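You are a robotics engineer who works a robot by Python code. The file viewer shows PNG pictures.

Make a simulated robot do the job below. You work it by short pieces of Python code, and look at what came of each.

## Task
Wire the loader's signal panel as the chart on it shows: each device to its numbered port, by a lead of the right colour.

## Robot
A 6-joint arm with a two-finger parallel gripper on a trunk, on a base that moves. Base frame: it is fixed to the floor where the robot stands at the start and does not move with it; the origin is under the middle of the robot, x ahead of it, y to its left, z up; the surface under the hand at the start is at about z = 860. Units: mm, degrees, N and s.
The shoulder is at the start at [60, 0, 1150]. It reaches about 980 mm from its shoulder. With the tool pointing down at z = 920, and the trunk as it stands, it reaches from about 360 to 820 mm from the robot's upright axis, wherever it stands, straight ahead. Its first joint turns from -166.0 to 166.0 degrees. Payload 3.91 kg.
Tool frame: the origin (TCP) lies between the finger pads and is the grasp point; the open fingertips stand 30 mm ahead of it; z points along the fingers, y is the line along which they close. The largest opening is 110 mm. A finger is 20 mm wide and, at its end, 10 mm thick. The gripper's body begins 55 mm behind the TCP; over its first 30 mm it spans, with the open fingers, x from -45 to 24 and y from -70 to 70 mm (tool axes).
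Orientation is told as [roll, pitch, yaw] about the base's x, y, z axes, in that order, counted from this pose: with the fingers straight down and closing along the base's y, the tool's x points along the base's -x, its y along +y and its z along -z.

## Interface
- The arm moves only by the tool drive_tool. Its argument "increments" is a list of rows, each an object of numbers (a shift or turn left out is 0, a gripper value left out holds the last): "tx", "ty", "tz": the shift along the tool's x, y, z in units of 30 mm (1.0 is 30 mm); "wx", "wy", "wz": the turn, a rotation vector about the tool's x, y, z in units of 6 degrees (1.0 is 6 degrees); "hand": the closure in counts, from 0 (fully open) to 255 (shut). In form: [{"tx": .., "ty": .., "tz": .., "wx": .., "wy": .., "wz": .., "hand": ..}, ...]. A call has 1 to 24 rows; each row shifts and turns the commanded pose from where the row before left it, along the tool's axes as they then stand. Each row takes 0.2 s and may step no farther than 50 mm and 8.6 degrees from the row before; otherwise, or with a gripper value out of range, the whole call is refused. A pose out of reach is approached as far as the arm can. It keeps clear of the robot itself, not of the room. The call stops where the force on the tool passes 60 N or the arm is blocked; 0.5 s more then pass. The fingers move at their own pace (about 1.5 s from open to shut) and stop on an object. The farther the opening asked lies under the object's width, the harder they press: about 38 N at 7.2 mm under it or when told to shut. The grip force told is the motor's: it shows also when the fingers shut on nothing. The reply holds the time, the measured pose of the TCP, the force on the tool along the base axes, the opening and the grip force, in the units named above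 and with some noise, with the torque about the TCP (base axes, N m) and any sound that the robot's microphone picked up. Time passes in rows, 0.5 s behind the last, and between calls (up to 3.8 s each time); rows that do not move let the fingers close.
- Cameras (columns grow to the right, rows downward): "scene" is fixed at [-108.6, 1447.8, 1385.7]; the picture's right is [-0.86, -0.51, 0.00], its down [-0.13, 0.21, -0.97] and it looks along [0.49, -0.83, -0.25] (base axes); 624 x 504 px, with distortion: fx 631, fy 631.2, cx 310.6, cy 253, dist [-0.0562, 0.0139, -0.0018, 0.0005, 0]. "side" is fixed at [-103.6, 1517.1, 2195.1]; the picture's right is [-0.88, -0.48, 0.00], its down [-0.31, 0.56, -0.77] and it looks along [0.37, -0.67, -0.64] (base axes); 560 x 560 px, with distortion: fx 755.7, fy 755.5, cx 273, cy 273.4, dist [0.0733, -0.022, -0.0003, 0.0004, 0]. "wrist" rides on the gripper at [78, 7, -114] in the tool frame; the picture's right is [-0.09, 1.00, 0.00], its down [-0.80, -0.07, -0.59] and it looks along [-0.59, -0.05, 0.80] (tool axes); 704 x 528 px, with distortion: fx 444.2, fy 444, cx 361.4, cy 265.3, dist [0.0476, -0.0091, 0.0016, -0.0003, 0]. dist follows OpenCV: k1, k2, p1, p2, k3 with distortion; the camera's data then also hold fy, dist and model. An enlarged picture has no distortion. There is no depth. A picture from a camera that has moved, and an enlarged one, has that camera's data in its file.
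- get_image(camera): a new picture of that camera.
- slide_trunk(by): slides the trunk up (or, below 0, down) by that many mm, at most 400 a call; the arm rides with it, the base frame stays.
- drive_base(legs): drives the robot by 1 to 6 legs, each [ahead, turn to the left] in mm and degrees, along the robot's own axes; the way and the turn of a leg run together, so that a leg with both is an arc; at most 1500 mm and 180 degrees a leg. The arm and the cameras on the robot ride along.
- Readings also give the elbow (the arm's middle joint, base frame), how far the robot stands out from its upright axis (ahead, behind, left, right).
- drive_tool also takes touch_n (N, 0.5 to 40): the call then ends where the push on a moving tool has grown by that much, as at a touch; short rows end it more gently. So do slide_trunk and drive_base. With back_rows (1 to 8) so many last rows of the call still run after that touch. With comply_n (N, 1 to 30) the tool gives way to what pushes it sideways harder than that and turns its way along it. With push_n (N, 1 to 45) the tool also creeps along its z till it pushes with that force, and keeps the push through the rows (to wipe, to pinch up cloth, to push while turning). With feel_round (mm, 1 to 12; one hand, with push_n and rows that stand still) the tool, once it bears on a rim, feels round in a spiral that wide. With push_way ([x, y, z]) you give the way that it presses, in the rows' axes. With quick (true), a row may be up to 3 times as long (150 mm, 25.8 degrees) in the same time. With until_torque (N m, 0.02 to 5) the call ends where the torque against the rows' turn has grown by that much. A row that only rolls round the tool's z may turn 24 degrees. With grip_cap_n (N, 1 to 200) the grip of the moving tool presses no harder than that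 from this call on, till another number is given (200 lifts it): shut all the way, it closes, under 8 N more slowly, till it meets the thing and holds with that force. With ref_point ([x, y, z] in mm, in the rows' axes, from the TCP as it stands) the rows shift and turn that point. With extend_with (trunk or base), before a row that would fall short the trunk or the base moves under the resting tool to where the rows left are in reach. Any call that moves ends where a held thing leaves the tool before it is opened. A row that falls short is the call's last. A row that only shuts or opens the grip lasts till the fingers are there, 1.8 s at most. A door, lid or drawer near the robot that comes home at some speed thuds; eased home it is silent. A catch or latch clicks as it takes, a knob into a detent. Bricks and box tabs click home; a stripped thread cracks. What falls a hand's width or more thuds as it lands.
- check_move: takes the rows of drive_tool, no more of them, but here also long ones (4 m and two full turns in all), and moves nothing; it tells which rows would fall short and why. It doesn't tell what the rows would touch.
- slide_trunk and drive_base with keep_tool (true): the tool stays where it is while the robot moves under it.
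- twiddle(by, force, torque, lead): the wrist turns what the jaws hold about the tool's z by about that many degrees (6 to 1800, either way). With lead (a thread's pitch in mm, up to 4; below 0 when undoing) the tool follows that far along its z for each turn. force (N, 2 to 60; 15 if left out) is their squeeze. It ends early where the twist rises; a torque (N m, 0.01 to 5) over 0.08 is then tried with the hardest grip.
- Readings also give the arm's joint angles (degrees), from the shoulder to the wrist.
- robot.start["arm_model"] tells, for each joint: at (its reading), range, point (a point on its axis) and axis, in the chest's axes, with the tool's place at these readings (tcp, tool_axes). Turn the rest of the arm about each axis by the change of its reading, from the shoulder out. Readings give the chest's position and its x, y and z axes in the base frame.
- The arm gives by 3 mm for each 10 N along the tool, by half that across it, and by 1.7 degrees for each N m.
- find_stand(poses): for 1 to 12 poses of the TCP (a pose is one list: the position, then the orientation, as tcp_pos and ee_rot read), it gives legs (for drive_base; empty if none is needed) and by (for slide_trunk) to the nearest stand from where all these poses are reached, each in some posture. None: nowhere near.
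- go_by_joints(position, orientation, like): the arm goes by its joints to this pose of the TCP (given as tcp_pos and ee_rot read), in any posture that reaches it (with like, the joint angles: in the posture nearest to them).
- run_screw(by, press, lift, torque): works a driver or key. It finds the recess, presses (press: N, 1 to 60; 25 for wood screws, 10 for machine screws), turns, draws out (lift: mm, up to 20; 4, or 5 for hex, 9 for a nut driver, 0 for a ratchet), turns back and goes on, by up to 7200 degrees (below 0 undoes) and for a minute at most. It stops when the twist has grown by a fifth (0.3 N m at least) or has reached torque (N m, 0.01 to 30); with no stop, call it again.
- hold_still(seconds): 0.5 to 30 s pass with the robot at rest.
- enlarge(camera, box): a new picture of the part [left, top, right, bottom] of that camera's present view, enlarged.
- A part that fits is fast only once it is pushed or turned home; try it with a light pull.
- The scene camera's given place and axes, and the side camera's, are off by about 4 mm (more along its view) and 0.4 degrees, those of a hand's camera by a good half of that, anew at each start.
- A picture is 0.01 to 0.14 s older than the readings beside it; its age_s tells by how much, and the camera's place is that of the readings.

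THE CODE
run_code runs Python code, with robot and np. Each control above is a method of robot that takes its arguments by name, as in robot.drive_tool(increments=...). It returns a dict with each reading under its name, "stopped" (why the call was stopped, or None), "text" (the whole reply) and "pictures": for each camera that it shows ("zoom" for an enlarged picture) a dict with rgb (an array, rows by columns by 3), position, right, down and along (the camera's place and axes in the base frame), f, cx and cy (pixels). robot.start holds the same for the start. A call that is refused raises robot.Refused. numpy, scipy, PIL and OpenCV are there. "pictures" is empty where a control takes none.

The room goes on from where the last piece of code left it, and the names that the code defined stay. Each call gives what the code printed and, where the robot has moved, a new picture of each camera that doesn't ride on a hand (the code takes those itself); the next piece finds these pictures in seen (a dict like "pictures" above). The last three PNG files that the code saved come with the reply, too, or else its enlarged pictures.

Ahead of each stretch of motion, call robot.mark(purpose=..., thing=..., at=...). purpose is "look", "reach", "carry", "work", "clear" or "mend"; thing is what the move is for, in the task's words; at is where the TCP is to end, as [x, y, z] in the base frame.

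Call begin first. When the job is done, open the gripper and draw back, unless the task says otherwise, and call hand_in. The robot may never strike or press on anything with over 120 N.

Request:
begin()

```text
The code runs in /workdir/runs/start0.
t: 0.0
tcp_pos: [412.4, 117.1, 1224.3]
ee_rot: [-0.1, -0.1, 0.0]
ft_force: [0.9, -1.0, 0.5]
wrist_torque: [-0.01, 0.0, 0.0]
width: 110.0
gripper_force: 0.1
joint angles: [-18.4, -2.5, 0.0, 117.4, 0.0, 65.1, 18.4]
elbow: [78.7, 5.3, 1552.2]
trunk travel left (down, up): [-575.0, 35.0]
robot x, y, heading: [1.3, 1.5, -0.1]
stands out: [464.0, 260.0, 263.0, 263.0]
chest position: [-0.5, 0.3, 1150.5]
chest axes: [[1.0, 0.0, 0.0], [0.0, 1.0, 0.0], [0.0, 0.0, 1.0]]
at 0 s; pictures: scene, side
```

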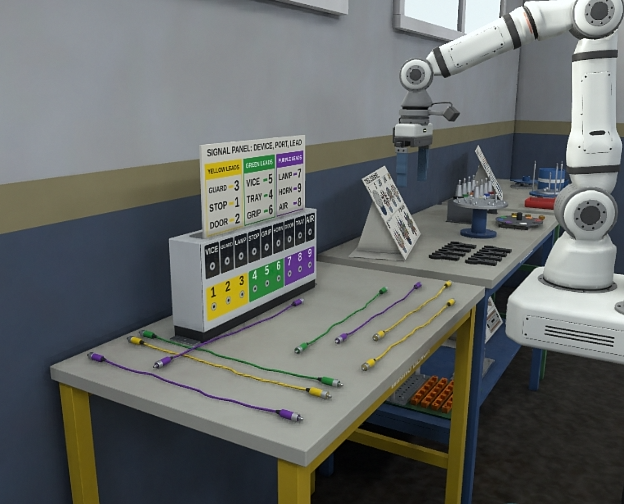

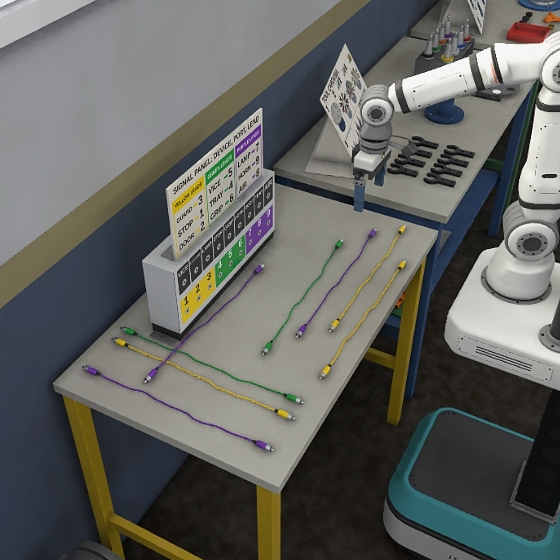

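```python
import json
from PIL import Image
print(robot.start.keys())
print(robot.start['arm_model'])
print({k:(v if k!='rgb' else v.shape) for k,v in robot.start['pictures']['scene'].items()})
z=robot.enlarge(camera='scene',box=[160,125,340,345])
print({k:(v if k!='rgb' else v.shape) for k,v in z['pictures']['zoom'].items()})
Image.fromarray(z['pictures']['zoom']['rgb']).save('a.png')
w=robot.get_image(camera='wrist')
print({k:(v if k!='rgb' else v.shape) for k,v in w['pictures']['wrist'].items()})
Image.fromarray(w['pictures']['wrist']['rgb']).save('b.png')
```

```text
dict_keys(['stopped', 'text', 't', 'tcp_pos', 'ee_rot', 'ft_force', 'wrist_torque', 'width', 'gripper_force', 'joint angles', 'elbow', 'trunk travel left (down, up)', 'robot x, y, heading', 'stands out', 'chest position', 'chest axes', 'pictures', 'arm_model'])
{'at': [-18.39, -2.48, 0.0, 117.38, 0.0, 65.1, 18.4], 'range': [[-164.0, 164.0], [-84.0, 118.0], [0.0, 0.0], [2.0, 147.0], [-164.0, 164.0], [-115.0, 115.0], [-172.0, 172.0]], 'point': [[60.0, 0.0, -159.8], [59.9, 0.0, 0.2], [55.0, -1.7, 120.0], [79.3, 6.4, 401.4], [196.3, 45.3, 385.9], [412.9, 117.3, 279.9], [412.9, 117.3, 209.9]], 'axis': [[0.0, 0.0, -1.0], [-0.3156, 0.9489, 0.0], [0.0, 0.0, 0.0], [-0.3156, 0.9489, 0.0], [0.8607, 0.2862, -0.421], [-0.3156, 0.9489, 0.0], [0.0001, 0.0, -1.0]], 'slides': [False, False, False, False, False, False, False], 'tcp': [412.9, 117.3, 74.9], 'tool_axes': [[-1.0, 0.0, -0.0001], [0.0, 1.0, 0.0], [0.0001, 0.0, -1.0]]}
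{'position': array([-108.6, 1447.8, 1385.7]), 'right': array([-0.8599, -0.5104,  0.    ]), 'down': array([-0.1274,  0.2146, -0.9684]), 'along': array([ 0.4943, -0.8327, -0.2496]), 'f': 631.0, 'cx': 310.6, 'cy': 253.0, 'fy': 631.2, 'dist': array([-0.0562,  0.0139, -0.0018,  0.0005,  0.    ]), 'model': 'radial', 'age_s': 0.09, 'rgb': (504, 624, 3)}
{'position': array([-108.6, 1447.8, 1385.7]), 'right': array([-0.8599, -0.5104,  0.    ]), 'down': array([-0.1274,  0.2146, -0.9684]), 'along': array([ 0.4943, -0.8327, -0.2496]), 'f': 1436.2, 'cx': 450.6, 'cy': 292.2, 'age_s': 0.09, 'rgb': (503, 624, 3)}
{'position': array([ 335.4,  123.4, 1338. ]), 'right': array([8.750e-02, 9.961e-01, 6.000e-04]), 'down': array([ 0.8013, -0.0707,  0.5942]), 'along': array([ 0.5919, -0.0515, -0.8044]), 'f': 444.2, 'cx': 361.4, 'cy': 265.3, 'fy': 444.0, 'dist': array([ 0.0476, -0.0091,  0.0016, -0.0003,  0.    ]), 'model': 'radial', 'age_s': 0.095, 'rgb': (528, 704, 3)}
at 0 s; pictures: a.png, b.png
```

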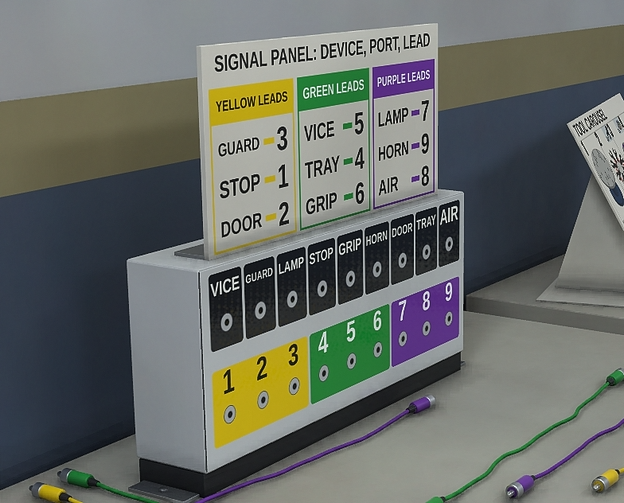

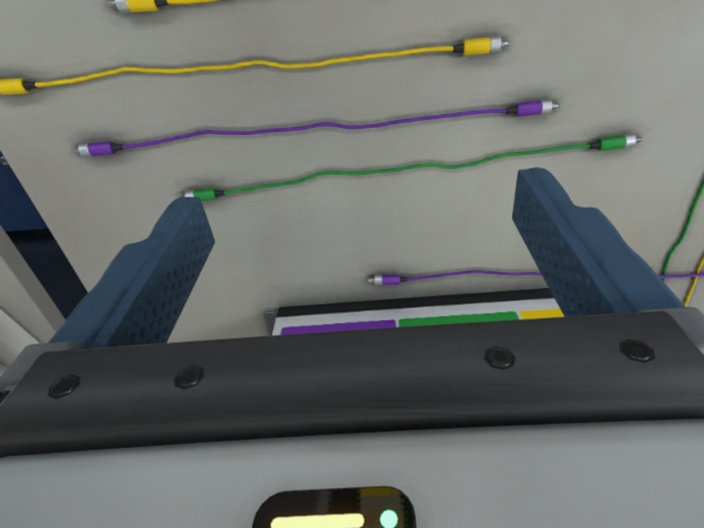

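```python
def zoom(cam,box,name=None):
    z=robot.enlarge(camera=cam,box=box)['pictures']['zoom']
    if name: Image.fromarray(z['rgb']).save(name)
    return z
z1=zoom('side',[40,170,440,500],'a.png')
z2=zoom('scene',[40,230,490,480],'b.png')
z3=zoom('side',[200,170,440,400],'c.png')
```

```text
at 0 s; pictures: a.png, b.png, c.png
```

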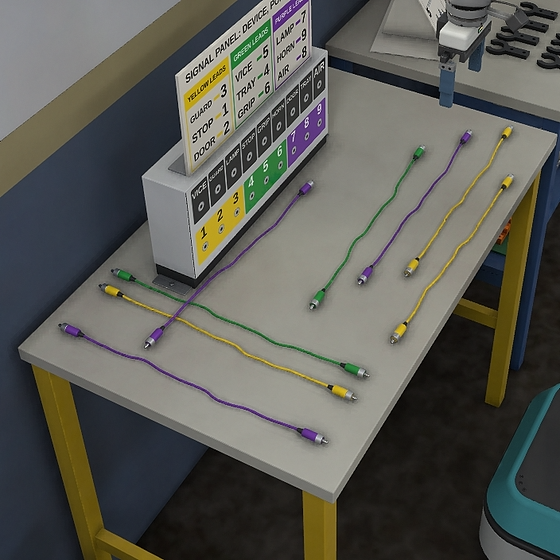

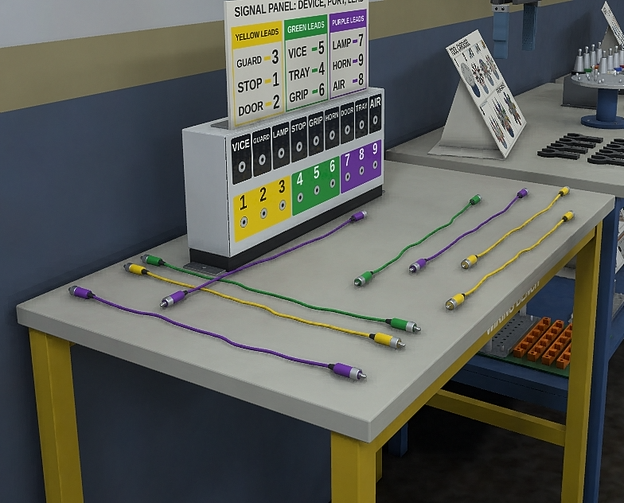

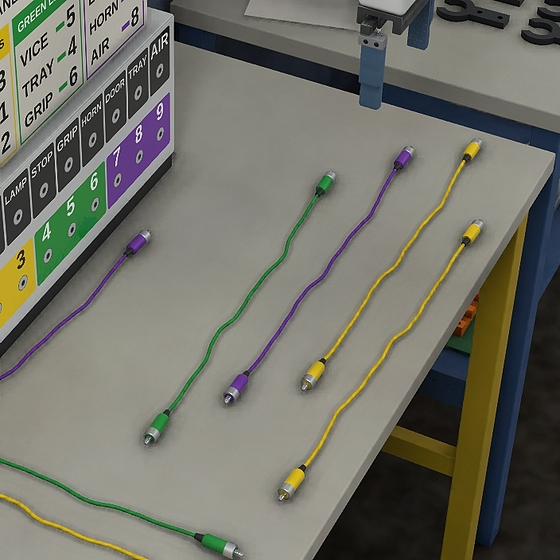

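```python
import cv2
def camK(c):
    return np.array([[c['f'],0,c['cx']],[0,c.get('fy',c['f']),c['cy']],[0,0,1.]]), np.array(c.get('dist',np.zeros(5)),float)
def camR(c):
    R=np.array([c['right'],c['down'],c['along']],float)
    u,s,vt=np.linalg.svd(R); return u@vt
def ray(c,uv):
    K,D=camK(c)
    p=cv2.undistortPoints(np.array([[uv]],float),K,D)[0,0]
    d=camR(c).T@np.array([p[0],p[1],1.]); return np.array(c['position'],float), d/np.linalg.norm(d)
def proj(c,P):
    K,D=camK(c); P=np.atleast_2d(np.array(P,float))
    Q=(camR(c)@(P-c['position']).T).T
    return cv2.projectPoints(Q,np.zeros(3),np.zeros(3),K,D)[0][:,0,:]
def onz(c,uv,z):
    o,d=ray(c,uv); return o+d*(z-o[2])/d[2]
def onplane(c,uv,p0,n):
    o,d=ray(c,uv); return o+d*((np.array(p0)-o)@n)/(d@n)
def tri(obs):
    A=np.zeros((3,3));b=np.zeros(3);rs=[]
    for c,uv in obs:
        o,d=ray(c,uv);M=np.eye(3)-np.outer(d,d);A+=M;b+=M@o;rs.append((o,M))
    P=np.linalg.solve(A,b)
    return P,[round(float(np.linalg.norm(M@(P-o))),1) for o,M in rs]
np.set_printoptions(precision=1,suppress=True)
S0=robot.start['pictures']['scene'];D0=robot.start['pictures']['side'];W0=w['pictures']['wrist']
for n,a,b in [('tab near-left',(305,452),(276,482)),('tab far-left',(51,366),(53,383)),('tab near-right',(484,289),(436,234)),
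  ('port1',(214,306),(188,316)),('port9',(311,264),(269,225)),('VICE',(213,266),(184,281)),('AIR',(311,231),(269,196))]:
    print(n,tri([(S0,a),(D0,b)]))
z1=zoom('side',[130,150,290,350],'a.png')
z2=zoom('scene',[270,200,400,320],'b.png')
z3=zoom('wrist',[0,150,350,400],'c.png')
```

```text
tab near-left (array([344.7, 693.9, 834.9]), [3.9, 3.9])
tab far-left (array([923.6, 719.3, 855.4]), [4.3, 4.3])
tab near-right (array([ 340.7, -295.9,  832.5]), [3.5, 3.5])
port1 (array([721.5, 448. , 937.7]), [4.3, 4.3])
port9 (array([736.6,  14.6, 926. ]), [3.6, 3.6])
VICE (array([ 746.3,  417. , 1015.9]), [3.8, 3.8])
AIR (array([ 743. ,    3.2, 1015.5]), [4.0, 4.0])
at 0 s; pictures: a.png, b.png, c.png
```

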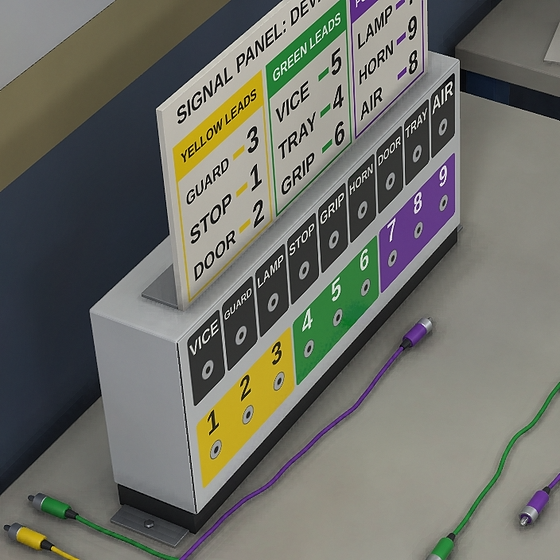

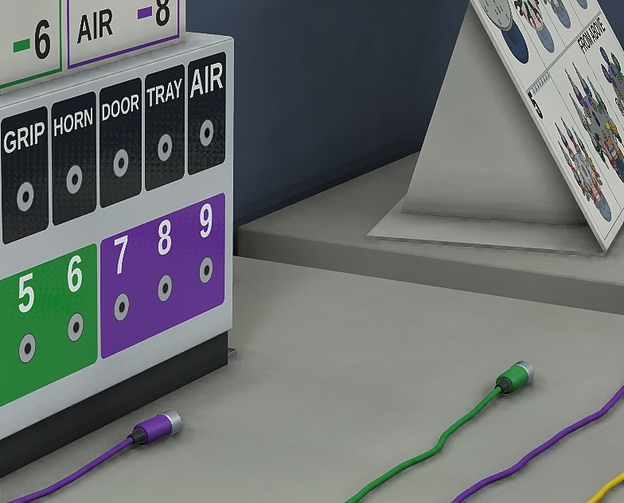

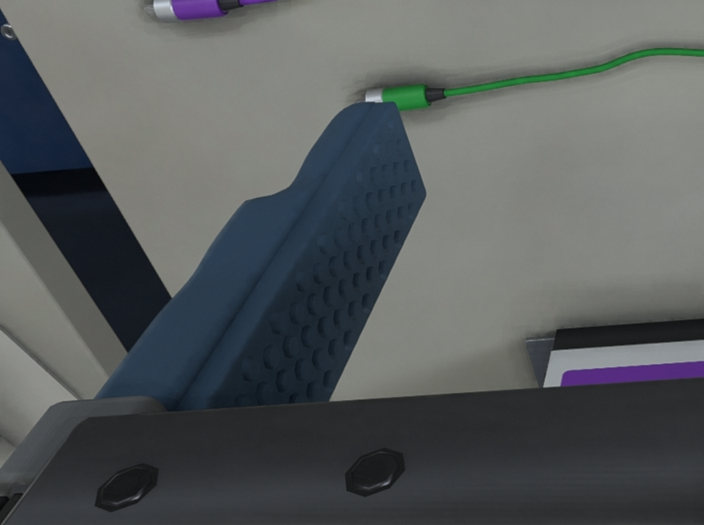

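```python
def topdown(c,x0,x1,y0,y1,z=860,s=1.0):
    xs=np.arange(x1,x0,-1/s);ys=np.arange(y1,y0,-1/s)
    X,Y=np.meshgrid(xs,ys,indexing='ij')
    P=np.stack([X.ravel(),Y.ravel(),np.full(X.size,z)],1)
    Q=(camR(c)@(P-c['position']).T).T
    K,D=camK(c); x=Q[:,0]/Q[:,2];y=Q[:,1]/Q[:,2];r2=x*x+y*y
    rad=1+D[0]*r2+D[1]*r2*r2
    xd=x*rad+2*D[2]*x*y+D[3]*(r2+2*x*x); yd=y*rad+D[2]*(r2+2*y*y)+2*D[3]*x*y
    u=K[0,0]*xd+K[0,2];v=K[1,1]*yd+K[1,2]
    bad=(Q[:,2]<1)|(r2>2.0);u[bad]=-10
    im=cv2.remap(c['rgb'],u.reshape(X.shape).astype(np.float32),v.reshape(X.shape).astype(np.float32),cv2.INTER_CUBIC)
    return im
def grid(im,x0,x1,y0,y1,s=1.0,step=100):
    im=im.copy()
    for x in np.arange(np.ceil(x0/step)*step,x1,step):
        r=int(round((x1-x)*s));cv2.line(im,(0,r),(12,r),(255,0,0),1);cv2.putText(im,str(int(x)),(14,r+4),0,0.4,(255,0,0),1)
        for y in np.arange(np.ceil(y0/step)*step,y1,step):
            cc=int(round((y1-y)*s));cv2.drawMarker(im,(cc,r),(255,0,0),cv2.MARKER_CROSS,5,1)
    for y in np.arange(np.ceil(y0/step)*step,y1,step):
        cc=int(round((y1-y)*s));cv2.putText(im,str(int(y)),(cc-12,12),0,0.4,(255,0,0),1)
    return im
B=(280,1000,-380,780)
zs=zoom('side',[40,170,440,500])
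for c,n in [(zs,'a.png'),(W0,'b.png'),(zoom('scene',[40,230,490,480]),'c.png')]:
    Image.fromarray(grid(topdown(c,*B,z=862),*B)).save(n)
```

```text
at 0 s; pictures: a.png, b.png, c.png
```

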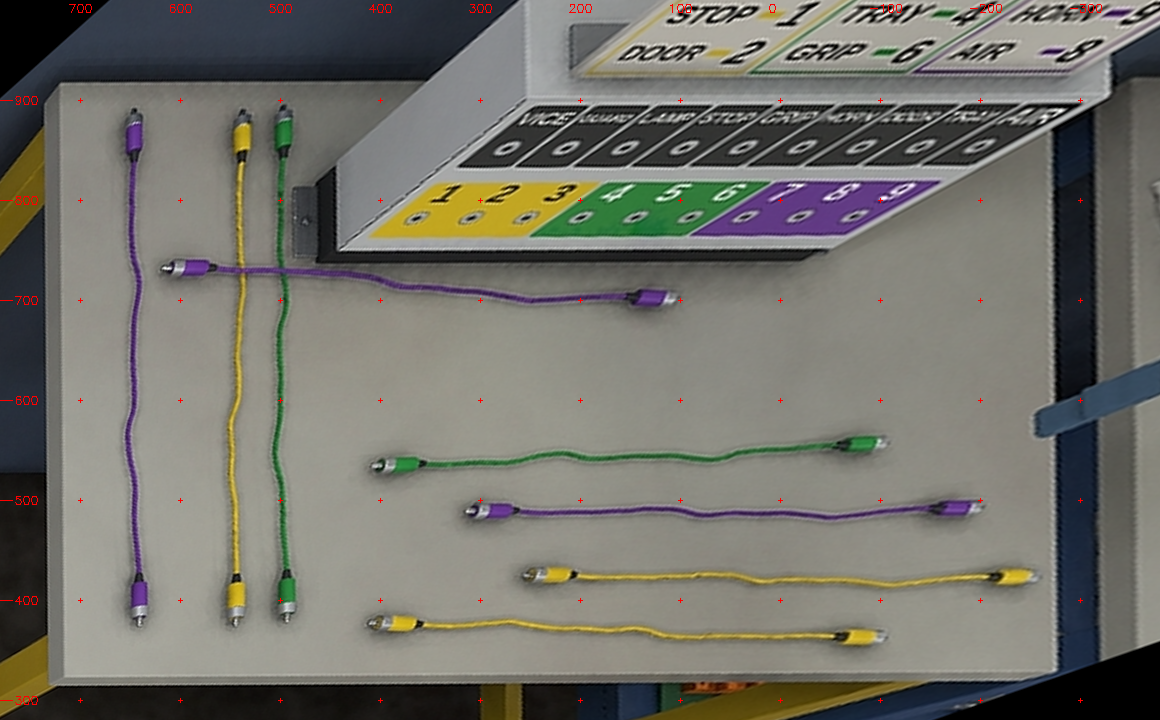

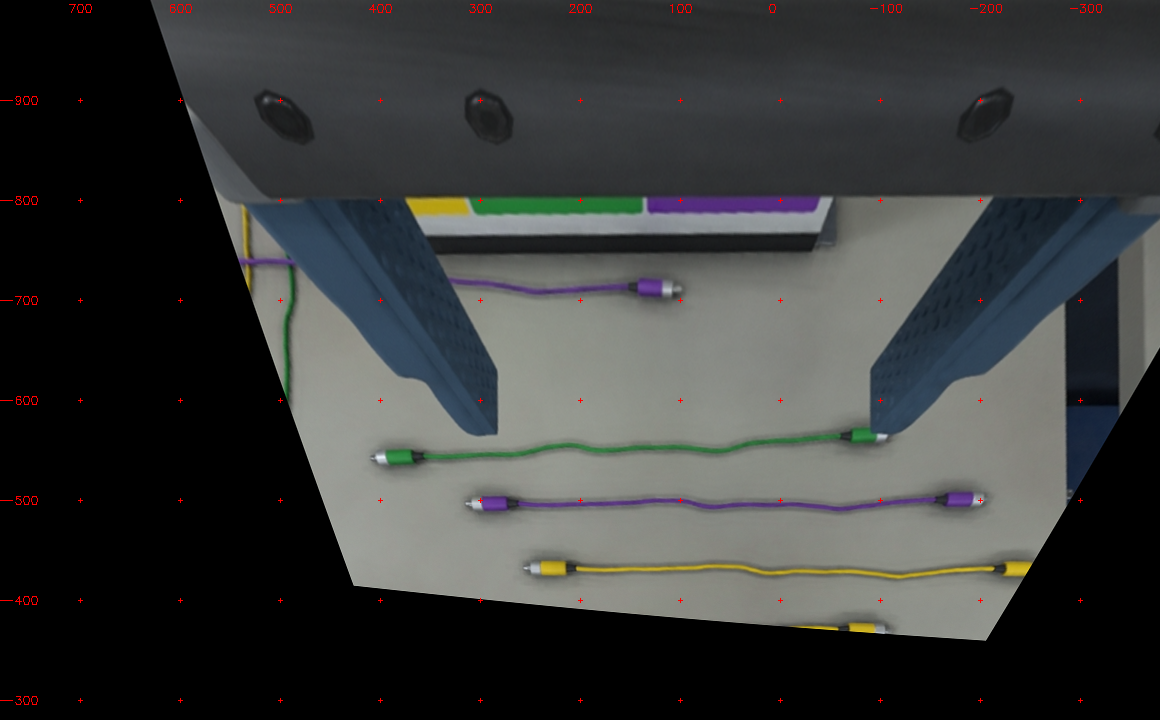

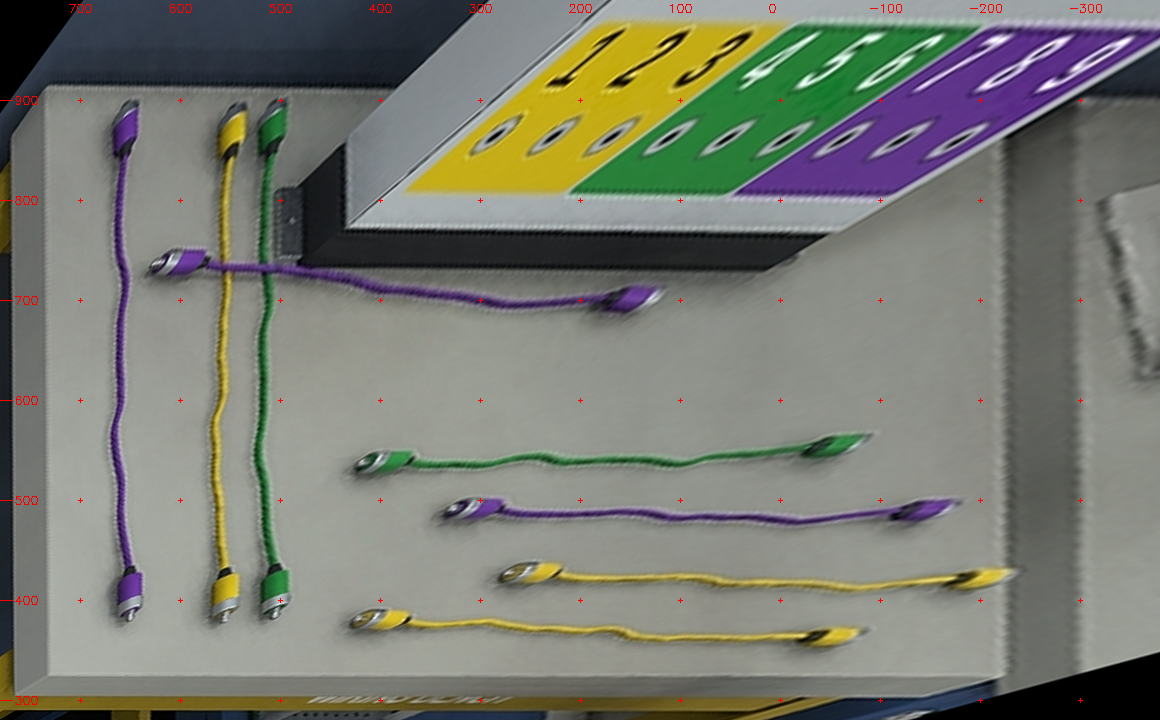

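```python
z1=zoom('scene',[120,270,220,370],'a.png')
z2=zoom('side',[230,130,350,250],'b.png')
z3=zoom('scene',[300,330,624,504],'c.png')
```

```text
at 0 s; pictures: a.png, b.png, c.png
```

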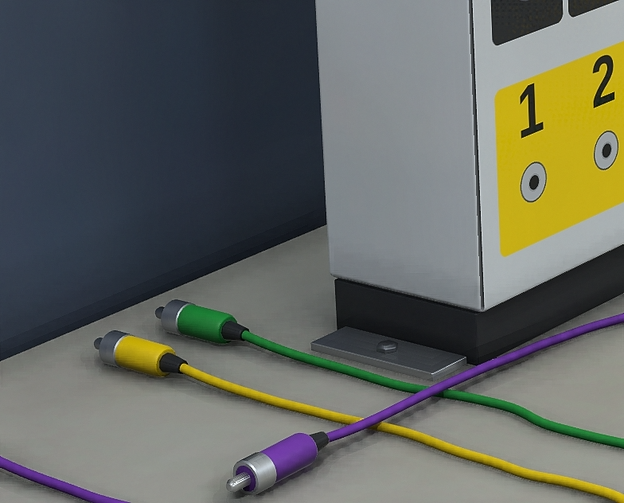

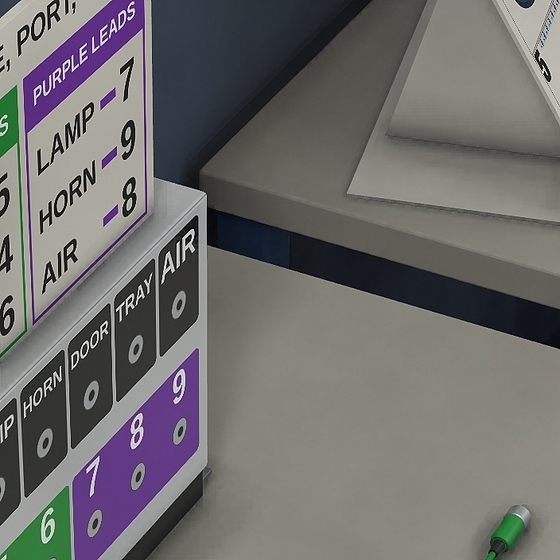

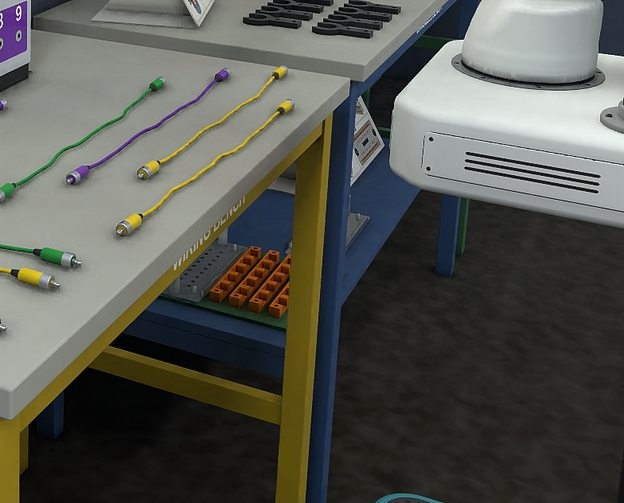

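```python
z1=zoom('side',[280,0,560,280],'a.png')
z2=zoom('side',[0,300,560,560],'b.png')
z3=zoom('scene',[380,130,624,330],'c.png')
```

```text
at 0 s; pictures: a.png, b.png, c.png
```

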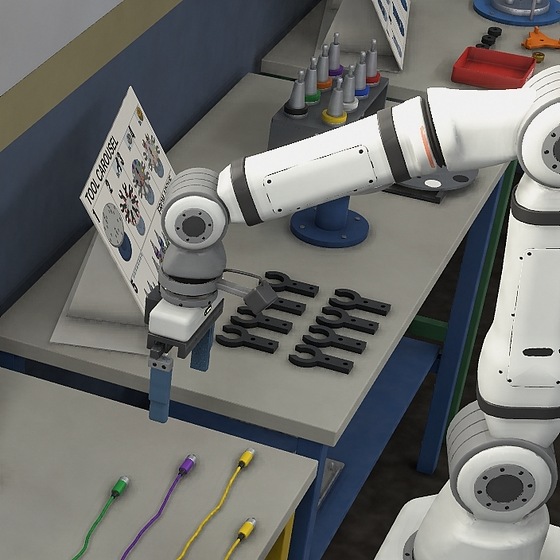

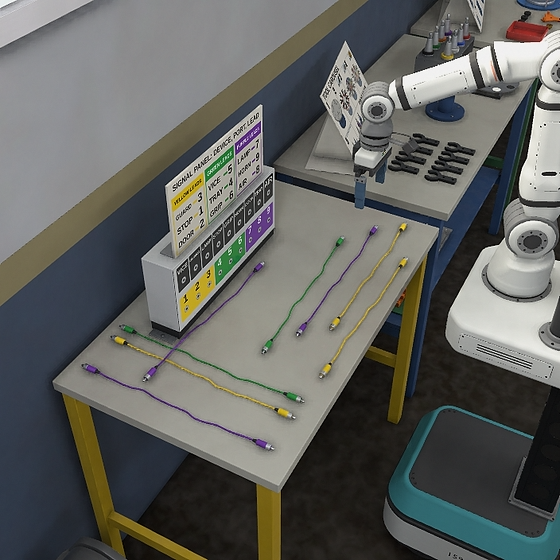

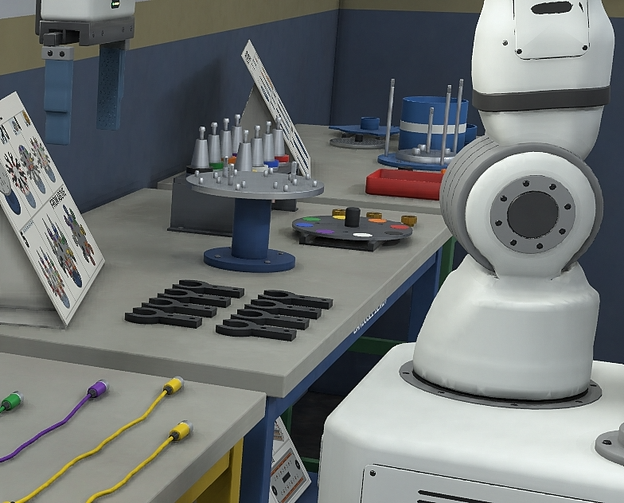

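```python
zh=zoom('scene',[360,50,480,190],'a.png')
zp=zoom('scene',[260,360,360,440],'b.png')
zw=zoom('wrist',[500,70,660,190],'c.png')
for z in (zh,zp,zw): print({k:(v if k!='rgb' else v.shape) for k,v in z.items()})
```

```text
{'position': array([-108.6, 1447.8, 1385.7]), 'right': array([-0.9, -0.5,  0. ]), 'down': array([-0.1,  0.2, -1. ]), 'along': array([ 0.5, -0.8, -0.2]), 'f': 2244.4, 'cx': -79.7, 'cy': 727.0, 'age_s': 0.09, 'rgb': (503, 624, 3)}
{'position': array([-108.6, 1447.8, 1385.7]), 'right': array([-0.9, -0.5,  0. ]), 'down': array([-0.1,  0.2, -1. ]), 'along': array([ 0.5, -0.8, -0.2]), 'f': 3913.8, 'cx': 315.7, 'cy': -665.0, 'age_s': 0.09, 'rgb': (503, 624, 3)}
{'position': array([ 335.4,  123.4, 1338. ]), 'right': array([0.1, 1. , 0. ]), 'down': array([ 0.8, -0.1,  0.6]), 'along': array([ 0.6, -0.1, -0.8]), 'f': 1956.6, 'cx': -595.4, 'cy': 851.9, 'age_s': 0.095, 'rgb': (525, 704, 3)}
at 0 s; pictures: a.png, b.png, c.png
```

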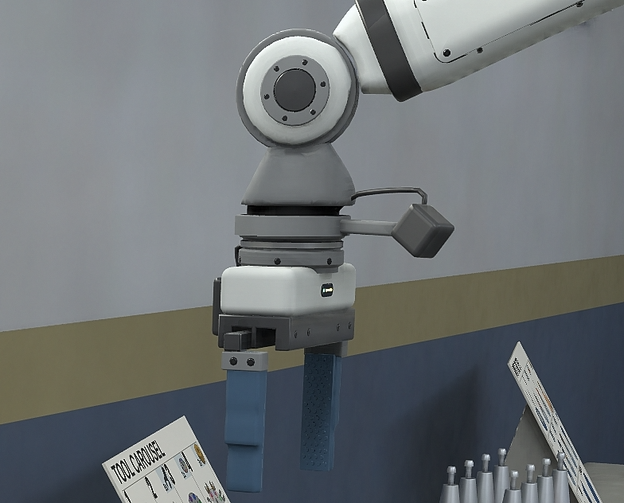

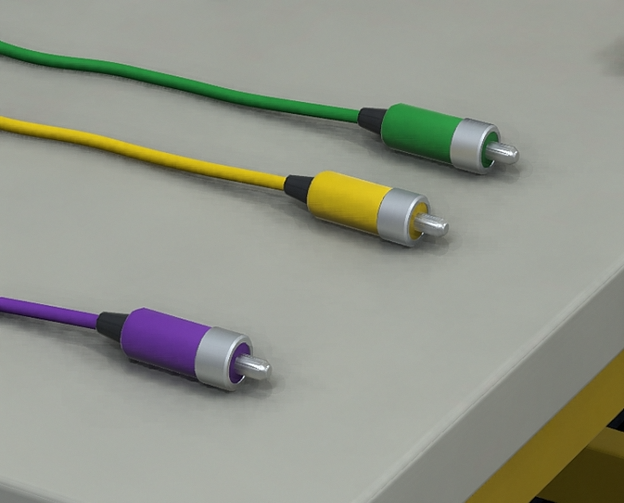

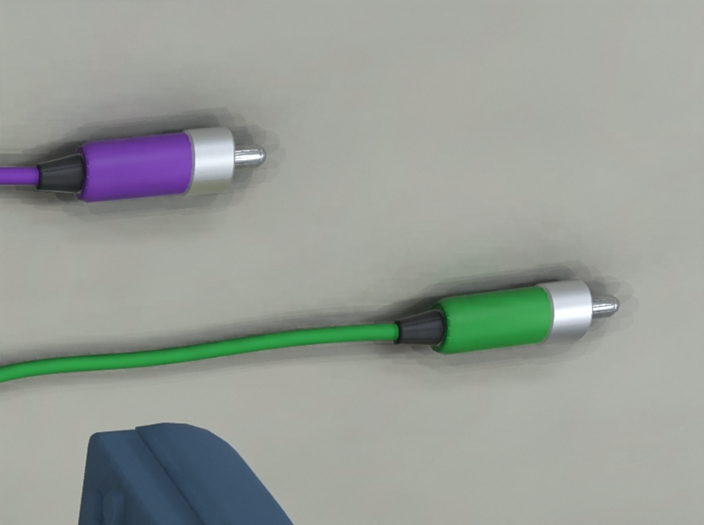

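```python
from scipy.spatial.transform import Rotation as Rot, Slerp
from scipy.optimize import least_squares
R0=np.diag([-1.,1,-1])
def Rrpy(rpy): return Rot.from_euler('xyz',rpy,degrees=True).as_matrix()@R0
def rpy(R): return Rot.from_matrix(R@R0).as_euler('xyz',degrees=True)
def Rpt(yaw,tilt,roll=0): return Rrpy([roll,-tilt,yaw])
AM=robot.start['arm_model']
JI=[0,1,3,4,5,6]
Jp=np.array(AM['point'])[JI];Ja=np.array(AM['axis'])[JI];Ja/=np.linalg.norm(Ja,axis=1)[:,None]
Jq=np.array(AM['at'])[JI];Jr=np.array(AM['range'])[JI]
Ttcp=np.array(AM['tcp']);Tax=np.array(AM['tool_axes']).T
def rodr(a,t):
    K=np.array([[0,-a[2],a[1]],[a[2],0,-a[0]],[-a[1],a[0],0]]);return np.eye(3)+np.sin(t)*K+(1-np.cos(t))*K@K
def fk(q,full=False):
    R=np.eye(3);t=np.zeros(3);pts=[];axs=[]
    for i in range(6):
        pts.append(R@Jp[i]+t);axs.append(R@Ja[i])
        Ri=rodr(Ja[i],np.radians(q[i]-Jq[i]));ti=Jp[i]-Ri@Jp[i]
        t=R@ti+t;R=R@Ri
    if full: return R@Ttcp+t,R@Tax,np.array(pts),np.array(axs)
    return R@Ttcp+t,R@Tax
def ik(p,R,q0,chest):
    cp,ch=chest;Rc=Rot.from_euler('z',ch,degrees=True).as_matrix()
    p=Rc.T@(np.array(p)-cp);R=Rc.T@R;q=np.array(q0,float)
    for it in range(60):
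        pp,RR,pts,axs=fk(q,True)
        e=np.r_[p-pp,200*Rot.from_matrix(R@RR.T).as_rotvec()]
        if np.linalg.norm(e)<0.05:break
        J=np.vstack([np.cross(axs,pp-pts).T,200*axs.T])
        dq=np.linalg.solve(J.T@J+25*np.eye(6),J.T@e)
        m=np.abs(dq).max()
        if m>0.3:dq*=0.3/m
        q+=np.degrees(dq)
    return q,np.linalg.norm(e)
def margin(q): return float(np.min(np.minimum(q-Jr[:,0],Jr[:,1]-q)))
print(Jq,Jr.tolist())
# overlay hand model on enlarged scene picture
p0=np.array(robot.start['tcp_pos']);
im=zh['rgb'].copy()
def T(pt): return p0+R0@np.array(pt)
for pt in [(0,55,30),(0,-55,30),(-45,70,-55),(24,70,-55),(-45,-70,-55),(24,-70,-55),(78,7,-114),(0,0,-205),(0,0,-135),(-45,0,-85),(-45,0,-114)]:
    u=proj(zh,T(pt))[0];cv2.circle(im,(int(u[0]),int(u[1])),3,(255,0,0),-1)
Image.fromarray(im).save('a.png')
zS=zoom('scene',[195,210,325,320],'b.png');zD=zoom('side',[170,175,290,330],'c.png')
```

```text
[-18.4  -2.5 117.4   0.   65.1  18.4] [[-164.0, 164.0], [-84.0, 118.0], [2.0, 147.0], [-164.0, 164.0], [-115.0, 115.0], [-172.0, 172.0]]
at 0 s; pictures: a.png, b.png, c.png
```

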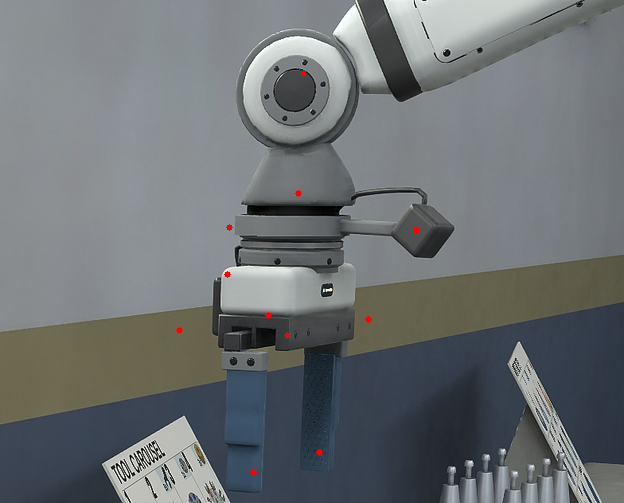

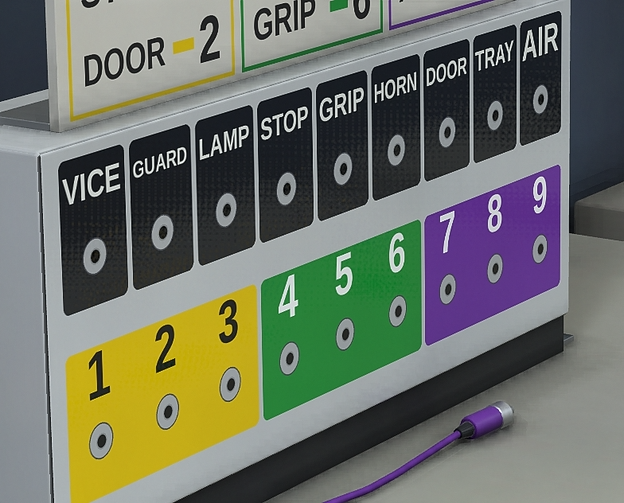

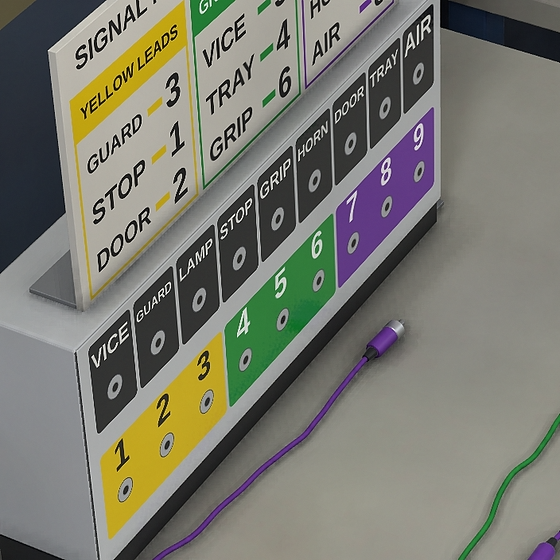

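```python
sU=[(95,257),(162,233),(226,210),(286,188),(343,168),(396,150),(447,132),(495,115),(540,99)]
sL=[(101,440),(167,411),(230,384),(289,358),(345,333),(397,310),(447,289),(495,268),(540,249)]
dU=[(115,386),(158,342),(199,299),(239,258),(278,219),(315,181),(350,143),(385,108),(419,74)]
dL=[(125,489),(167,444),(207,401),(245,360),(283,319),(319,280),(353,243),(387,207),(419,171)]
for a,b in zip(sU+sL,dU+dL): print(*tri([(zS,a),(zD,b)]))
chest=(np.array([0,0,1150.]),0.)
def tipP(tip,R): return np.array(tip)-30*R[:,2]
def reach(tip,yaw,tilt,chest,q0=None):
    R=Rpt(yaw,tilt);best=None
    for y0 in (0,-120,120):
        q=np.array([-np.degrees(np.arctan2(tip[1]-chest[0][1],tip[0]-60-chest[0][0])),30,100,0,50,y0])
        q,e=ik(tipP(tip,R),R,q,chest);q=(q+180)%360-180
        s=(e>1,-margin(q))
        if best is None or s<best[0]:best=(s,q,e)
    return best[1],round(best[2],1),round(margin(best[1]))
plugs={'G1L':((542,380,868),93),'G1R':((565,-85,868),-87),'P1L':((496,288,868),90),'P1R':((502,-180,868),-90),
'Y1L':((432,228,868),90),'Y1R':((431,-238,868),-90),'Y2L':((380,385,868),90),'Y2R':((370,-82,868),-90),
'G2n':((408,492,868),180),'Y3n':((405,545,868),180),'P2n':((405,642,868),180),'P3L':((737,590,868),90),'P3R':((712,125,868),-90),'p1':((720,420,935),0),'p9':((720,5,935),0),'u1':((720,420,1015),0)}
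for ch in [(np.array([0,0,1150.]),0.),(np.array([40,250,1150.]),0.)]:
    print(ch)
    for k,(t,y) in plugs.items(): print(k,*reach(t,y,30,ch))
```

```text
[ 743.7  420.6 1016.6] [4.7, 4.7]
[ 744.3  368.3 1016.2] [4.9, 4.9]
[ 745.2  315.3 1015.7] [4.7, 4.7]
[ 745.3  263.2 1015.7] [4.7, 4.7]
[ 745.2  211.  1015.3] [4.8, 4.8]
[ 746.3  157.7 1014.1] [4.9, 4.9]
[ 748.3  102.9 1013. ] [4.6, 4.6]
[ 748.2   50.9 1012.7] [4.7, 4.7]
[ 748.3   -1.5 1012.2] [5.1, 5.1]
[743.  422.2 925.4] [5.0, 5.0]
[743.8 369.2 924.6] [5.3, 5.3]
[744.6 316.1 923.5] [5.2, 5.2]
[744.9 264.2 923.2] [5.0, 5.0]
[745.6 210.6 922.6] [5.2, 5.2]
[746.7 157.3 921.8] [5.4, 5.4]
[747.7 104.2 920.5] [5.1, 5.1]
[747.7  51.6 920.1] [5.1, 5.1]
[750.   -4.  918.2] [4.9, 4.9]
(array([   0.,    0., 1150.]), 0.0)
G1L [ -28.3   51.1   98.6   60.8   31.2 -118.2] 0.0 48
G1R [ -3.7  46.9 109.6 -54.9  37.6 139.3] 0.0 33
P1L [ -21.4   44.8  115.6   75.7   28.7 -139.5] 0.0 31
P1R [  8.   43.5 119.6 -69.5  31.9 147. ] 0.0 25
Y1L [ -16.5   40.5  129.8   89.3   28.6 -160.3] 0.0 12
Y1R [ 18.   40.6 129.5 -90.3  28.4 159.8] 0.0 12
Y2L [-39.9  41.9 124.8 -73.6 -23.6  26.3] 0.0 22
Y2R [  -6.5   38.1  142.3  -84.    30.  -179.3] 0.0 -7
G2n [ -46.6   64.2   67.6   22.6   71.2 -145.1] 0.0 27
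Y3n [ -49.7   70.1   54.5   23.    76.9 -139.9] 0.0 32
P2n [ -54.2   86.1   19.9   23.3   92.1 -128.8] 23.1 18
P3L [-34.9  92.3   6.7  24.3  64.2 -61.3] 58.1 5
P3R [-20.4  66.9  61.6 -30.8  66.2 126.8] 0.0 45
p1 [-37.7  59.2  66.3 -32.8  34.4  61.8] 0.0 59
p9 [ -0.5  42.6 102.2  -2.8   5.2   3.3] 0.0 45
u1 [-37.7  53.1  65.2 -28.   40.7  55.8] 0.0 63
(array([  40.,  250., 1150.]), 0.0)
G1L [  -1.6   43.6  119.3   61.9   34.5 -148.6] 0.0 23
G1R [ 25.4  47.5 108.1 -72.1  27.5 128. ] 0.0 39
P1L [  11.4   41.2  127.1   61.    34.1 -159.2] 0.0 13
P1R [ 37.9  47.6 107.8 -78.3  23.8 125.3] 0.0 39
Y1L [  22.8   39.4  134.5   58.2   32.8 -169.5] 0.0 3
Y1R [ 48.2  46.7 110.2 -90.6  19.5 128.3] 0.0 37
Y2L [ -3.6  37.7 147.2 101.9  30.7 170.4] 0.0 0
Y2R [ 38.5  38.9 137.   57.7 -27.6  -7. ] 0.0 10
G2n [ -29.6   46.2  111.6   18.7   50.4 -166. ] 0.0 6
Y3n [ -34.9   48.   106.6   21.1   52.7 -162. ] 0.0 10
P2n [ -42.9   53.    93.8   23.5   58.4 -154.1] 0.0 18
P3L [ -19.3   63.9   68.4   41.7   45.2 -100.2] 0.0 54
P3R [  0.7  56.5  85.5 -43.4  46.7 122.1] 0.0 50
p1 [-18.7  41.5 104.7 -61.   10.6  77. ] 0.0 42
p9 [ 26.   44.2  98.7  53.1  15.9 -74.9] 0.0 48
u1 [-18.7  33.3 103.8 -33.5  16.9  48.6] 0.0 43
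at 0 s; pictures: none, as the robot has not moved
```

```python
np.set_printoptions(precision=2,suppress=True)
for i in range(4):
    r=robot.get_image(camera='wrist')
    print([k for k in r.keys()],r['pictures']['wrist']['position'],r['pictures']['wrist']['along']*100)
print(r['text'])
c=robot.check_move(increments=[{'tx':-1.0}])
print(c['text'])
print(tri([(S0,(508,300)),(D0,(447,318))]))
```

```text
['stopped', 'text', 'taken', 'pictures'] [ 335.4  123.4 1338. ] [ 59.19  -5.15 -80.44]
['stopped', 'text', 'taken', 'pictures'] [ 335.4  123.4 1338. ] [ 59.19  -5.15 -80.44]
['stopped', 'text', 'taken', 'pictures'] [ 335.4  123.4 1338. ] [ 59.19  -5.15 -80.44]
['stopped', 'text', 'taken', 'pictures'] [ 335.4  123.4 1338. ] [ 59.19  -5.15 -80.44]
taken
every row is in reach
(array([164.11, 186.98, 970.26]), [3.6, 3.6])
at 0 s; pictures: scene, side
```

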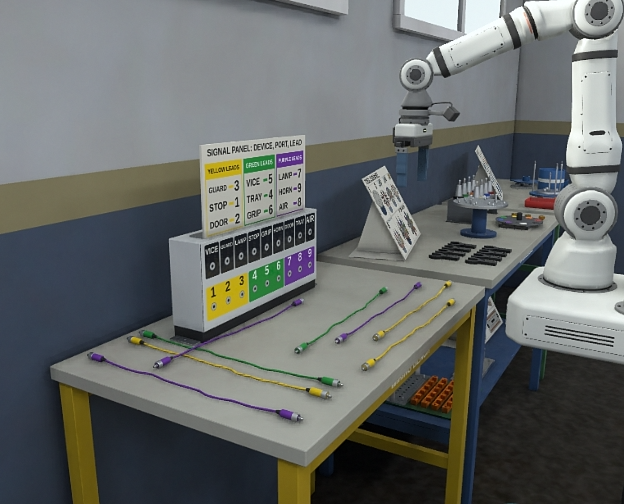

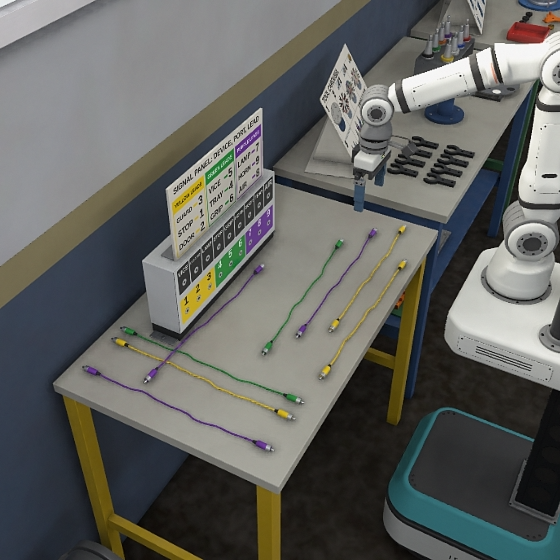

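```python
from scipy.interpolate import CubicSpline, PchipInterpolator
ST={'p':np.array([412.9,117.3,1224.9]),'e':np.array([0.,0,0]),'q':Jq.copy(),'chest':(np.array([0,0,1150.]),0.),'hand':0}
LOG=[];PICS=[]
def Re(e): return Rpt(e[0],e[1],e[2])   # e=(yaw,tilt,roll)
def e_from(rp,ref):
    e=np.array([rp[2],-rp[1],rp[0]],float);e[0]+=360*np.round((ref[0]-e[0])/360);return e
def upd(r):
    ST['q']=np.array(r['joint angles'])[JI];ST['chest']=(np.array(r['chest position'],float),r['robot x, y, heading'][2]);ST['r']=r
    LOG.append((ST['p'].copy(),ST['e'].copy(),r))
def show(r):
    e=e_from(r['ee_rot'],ST['e'])
    print('t',r['t'],'stop',r['stopped'],'| tcp',r['tcp_pos'],'err',np.array(r['tcp_pos'])-ST['p'],'rot err',e-ST['e'],'F',r['ft_force'],'w',r['width'],'gf',r['gripper_force'],'q',r['joint angles'],'chest',r['chest position'])
    ex={k:v for k,v in r.items() if k not in robot.start and k!='pictures'}
    if ex: print('   ',ex)
def cnt(wd): return int(round(np.clip(255*(1-wd/110.),0,255)))
def plan(wps,vmax=45.,wmax=8.,ease=2.0,start=None):
    # wps: list of (tcp position, (yaw,tilt,roll)); smooth path through them
    s0=start or (ST['p'],ST['e'])
    X=np.array([np.r_[s0[0],s0[1]]]+[np.r_[p,e] for p,e in wps],float)
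    d=np.maximum(np.linalg.norm(np.diff(X[:,:3],axis=0),axis=1)/vmax,np.linalg.norm(np.diff(X[:,3:],axis=0),axis=1)/wmax)
    d=np.maximum(d,1e-3)**0.75
    t=np.r_[0,np.cumsum(d)];f=PchipInterpolator(t,X,axis=0)
    tt=np.linspace(0,t[-1],600);Y=f(tt)
    Rs=Rot.from_euler('xyz',np.c_[Y[:,5],-Y[:,4],Y[:,3]],degrees=True)
    da=np.degrees((Rs[:-1].inv()*Rs[1:]).magnitude())
    ds=np.maximum(np.linalg.norm(np.diff(Y[:,:3],axis=0),axis=1)/vmax,da/wmax)+1e-9
    s=np.r_[0,np.cumsum(ds)];L=s[-1]
    n=max(1,int(np.ceil(L+ease*min(1,L)-1e-6)))
    k=np.arange(n)+0.5;v=np.minimum(1,np.minimum(k,n-k)/max(ease,1e-6)) if ease>0 else np.ones(n)
    while v.sum()<L:
        n+=1;k=np.arange(n)+0.5;v=np.minimum(1,np.minimum(k,n-k)/max(ease,1e-6))
    u=np.cumsum(v)/v.sum()*L
    Z=f(np.interp(u,s,tt));Z[-1]=X[-1]
    return [(z[:3].copy(),z[3:].copy()) for z in Z]
def torows(poses,hands=None,start=None):
    p,e=start or (ST['p'],ST['e']);R=Re(e);rows=[]
    for i,(p2,e2) in enumerate(poses):
        R2=Re(e2);t=R.T@(p2-p)/30;wv=np.degrees(Rot.from_matrix(R.T@R2).as_rotvec())/6
        row=dict(zip(['tx','ty','tz','wx','wy','wz'],[round(float(a),5) for a in np.r_[t,wv]]))
        if hands is not None and hands[i] is not None: row['hand']=hands[i]
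        rows.append(row);p,R=p2,R2
    return rows
def simq(poses,q0=None,chest=None,verbose=False):
    q=np.array(ST['q'] if q0 is None else q0,float);ch=chest or ST['chest'];Q=[];E=[]
    for p,e in poses:
        q,er=ik(p,Re(e),q,ch);Q.append(q);E.append(er)
    Q=np.array(Q)
    dq=np.abs(np.diff(np.vstack([ST['q'] if q0 is None else q0,Q]),axis=0)).max()
    info=dict(n=len(poses),err=round(max(E),1),margin=round(min(margin(q) for q in Q)),j6min=round(np.abs(Q[:,4]).min()),dq=round(dq),qend=np.round(Q[-1]))
    return info,Q
def run(poses,hands=None,quiet=False,**kw):
    r=None
    nch=int(np.ceil(len(poses)/24));sz=int(np.ceil(len(poses)/nch))
    for i in range(0,len(poses),sz):
        ch=poses[i:i+sz];h=None if hands is None else hands[i:i+sz]
        r=robot.drive_tool(increments=torows(ch,h),**kw)
        ST['p'],ST['e']=ch[-1][0].copy(),ch[-1][1].copy()
        upd(r)
        if not quiet or r['stopped']: show(r)
        if r['stopped']:
            ST['p']=np.array(r['tcp_pos'],float);ST['e']=e_from(r['ee_rot'],ST['e']);break
    return r
def wpic(name=None):
    c=robot.get_image(camera='wrist')['pictures']['wrist']
    c['cmd']=(ST['p'].copy(),ST['e'].copy());c['meas']=(np.array(ST['r']['tcp_pos']),np.array(ST['r']['ee_rot']))
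    PICS.append(c)
    if name: Image.fromarray(c['rgb']).save(name)
    return c
robot.mark(purpose='look',thing='third green lead and the ports of the signal panel',at=[560,-60,1075])
r=robot.slide_trunk(by=-150);ST['p'][2]-=150;upd(r);show(r)
P=plan([((560,-60,1075),(-3,28,0))]);print(simq(P)[0])
r=run(P)
print(r['text'])
c1=wpic('a.png');print(c1['position'])
```

```text
t 2.4 stop None | tcp [412.7, 117.9, 1075.3] err [-0.2  0.6  0.4] rot err [ 0.   0.1 -0.1] F [-0.2, -0.2, -0.8] w 110.0 gf 0.0 q [-18.4, -2.4, 0.0, 117.4, 0.0, 65.0, 18.4] chest [1.4, -1.1, 1002.0]
{'n': 8, 'err': np.float64(0.0), 'margin': 29, 'j6min': 34, 'dq': 5, 'qend': array([  8.,   4., 115.,   4.,  34.,  -7.])}
t 4.4 stop None | tcp [560.0, -60.7, 1075.4] err [ 0.  -0.7  0.4] rot err [ 0.  -0.1  0.2] F [0.8, 0.4, 0.4] w 110.0 gf 0.0 q [8.0, 3.9, 0.0, 114.4, 4.6, 34.1, -8.2] chest [1.4, -1.2, 1002.0]
    {"joints allow a turn about the tool's z of": [180.0, -160.0]}
t: 4.4
tcp_pos: [560.0, -60.7, 1075.4]
ee_rot: [0.2, -27.9, -3.0]
ft_force: [0.8, 0.4, 0.4]
wrist_torque: [0.0, -0.01, 0.04]
width: 110.0
gripper_force: 0.0
joint angles: [8.0, 3.9, 0.0, 114.4, 4.6, 34.1, -8.2]
elbow: [122.5, -7.1, 1395.6]
joints allow a turn about the tool's z of: [180.0, -160.0]
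trunk travel left (down, up): [-425.0, 185.0]
robot x, y, heading: [1.3, 1.5, -0.1]
stands out: [586.0, 260.0, 263.0, 263.0]
chest position: [1.4, -1.2, 1002.0]
chest axes: [[1.0, 0.0, -0.0002], [0.0, 1.0, 0.0], [0.0002, 0.0, 1.0]]
[ 438.1  -47.9 1140.4]
at 4 s; pictures: scene, side, a.png
```

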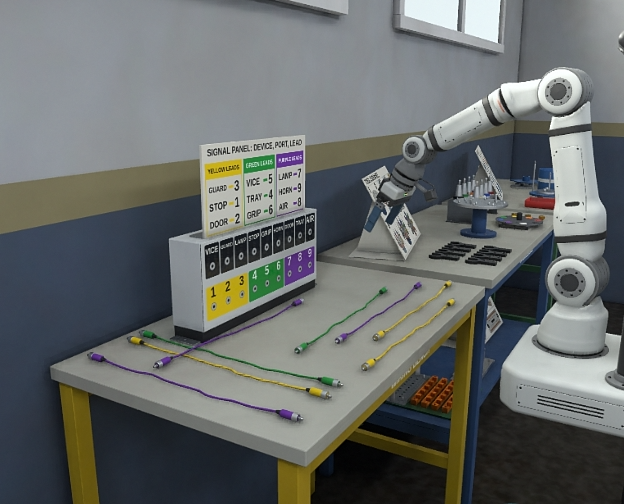

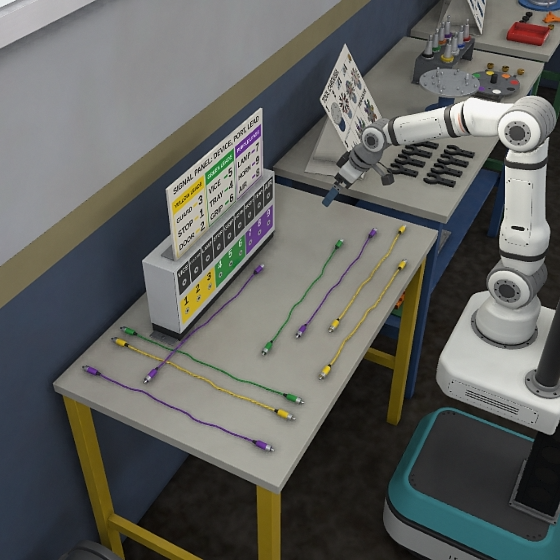

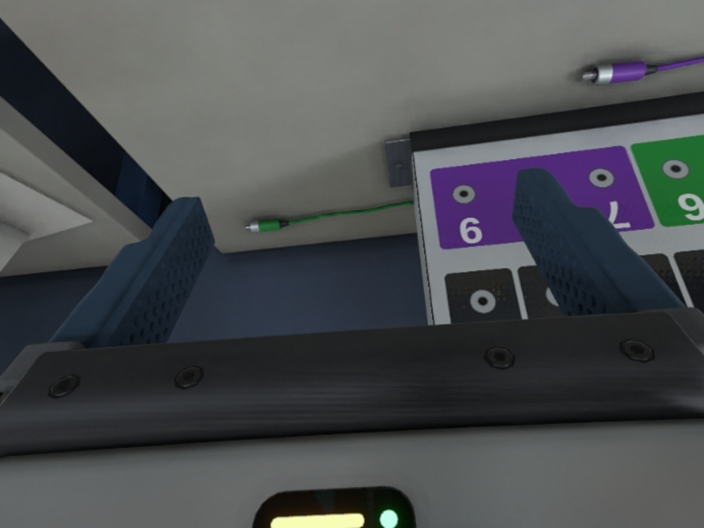

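```python
z1=zoom('wrist',[200,170,440,290],'a.png')
z2=zoom('wrist',[400,100,704,330],'b.png')
Bx=(560,1000,-360,200)
Image.fromarray(grid(topdown(c1,*Bx,z=867.5,s=2),*Bx,s=2,step=50)).save('c.png')
for uv in [(246,227),(259,226),(279,224),(288,222),(340,212),(412,202)]: print(onz(c1,uv,867.5))
for uv in [(222,253),(300,244),(415,234),(411,133),(700,93),(386,140),(390,186)]: print(onz(c1,uv,860))
```

```text
[ 868.79 -226.46  867.5 ]
[ 869.6  -211.14  867.5 ]
[ 869.86 -187.3   867.5 ]
[ 867.63 -175.95  867.5 ]
[ 858.41 -113.32  867.5 ]
[854.14 -32.17 867.5 ]
[ 938.11 -285.43  860.  ]
[ 935.34 -179.22  860.  ]
[940.05 -29.71 860.  ]
[753.51 -30.   860.  ]
[751.5 208.5 860. ]
[758.56 -53.04 860.  ]
[830.32 -54.28 860.  ]
at 4 s; pictures: a.png, b.png, c.png
```

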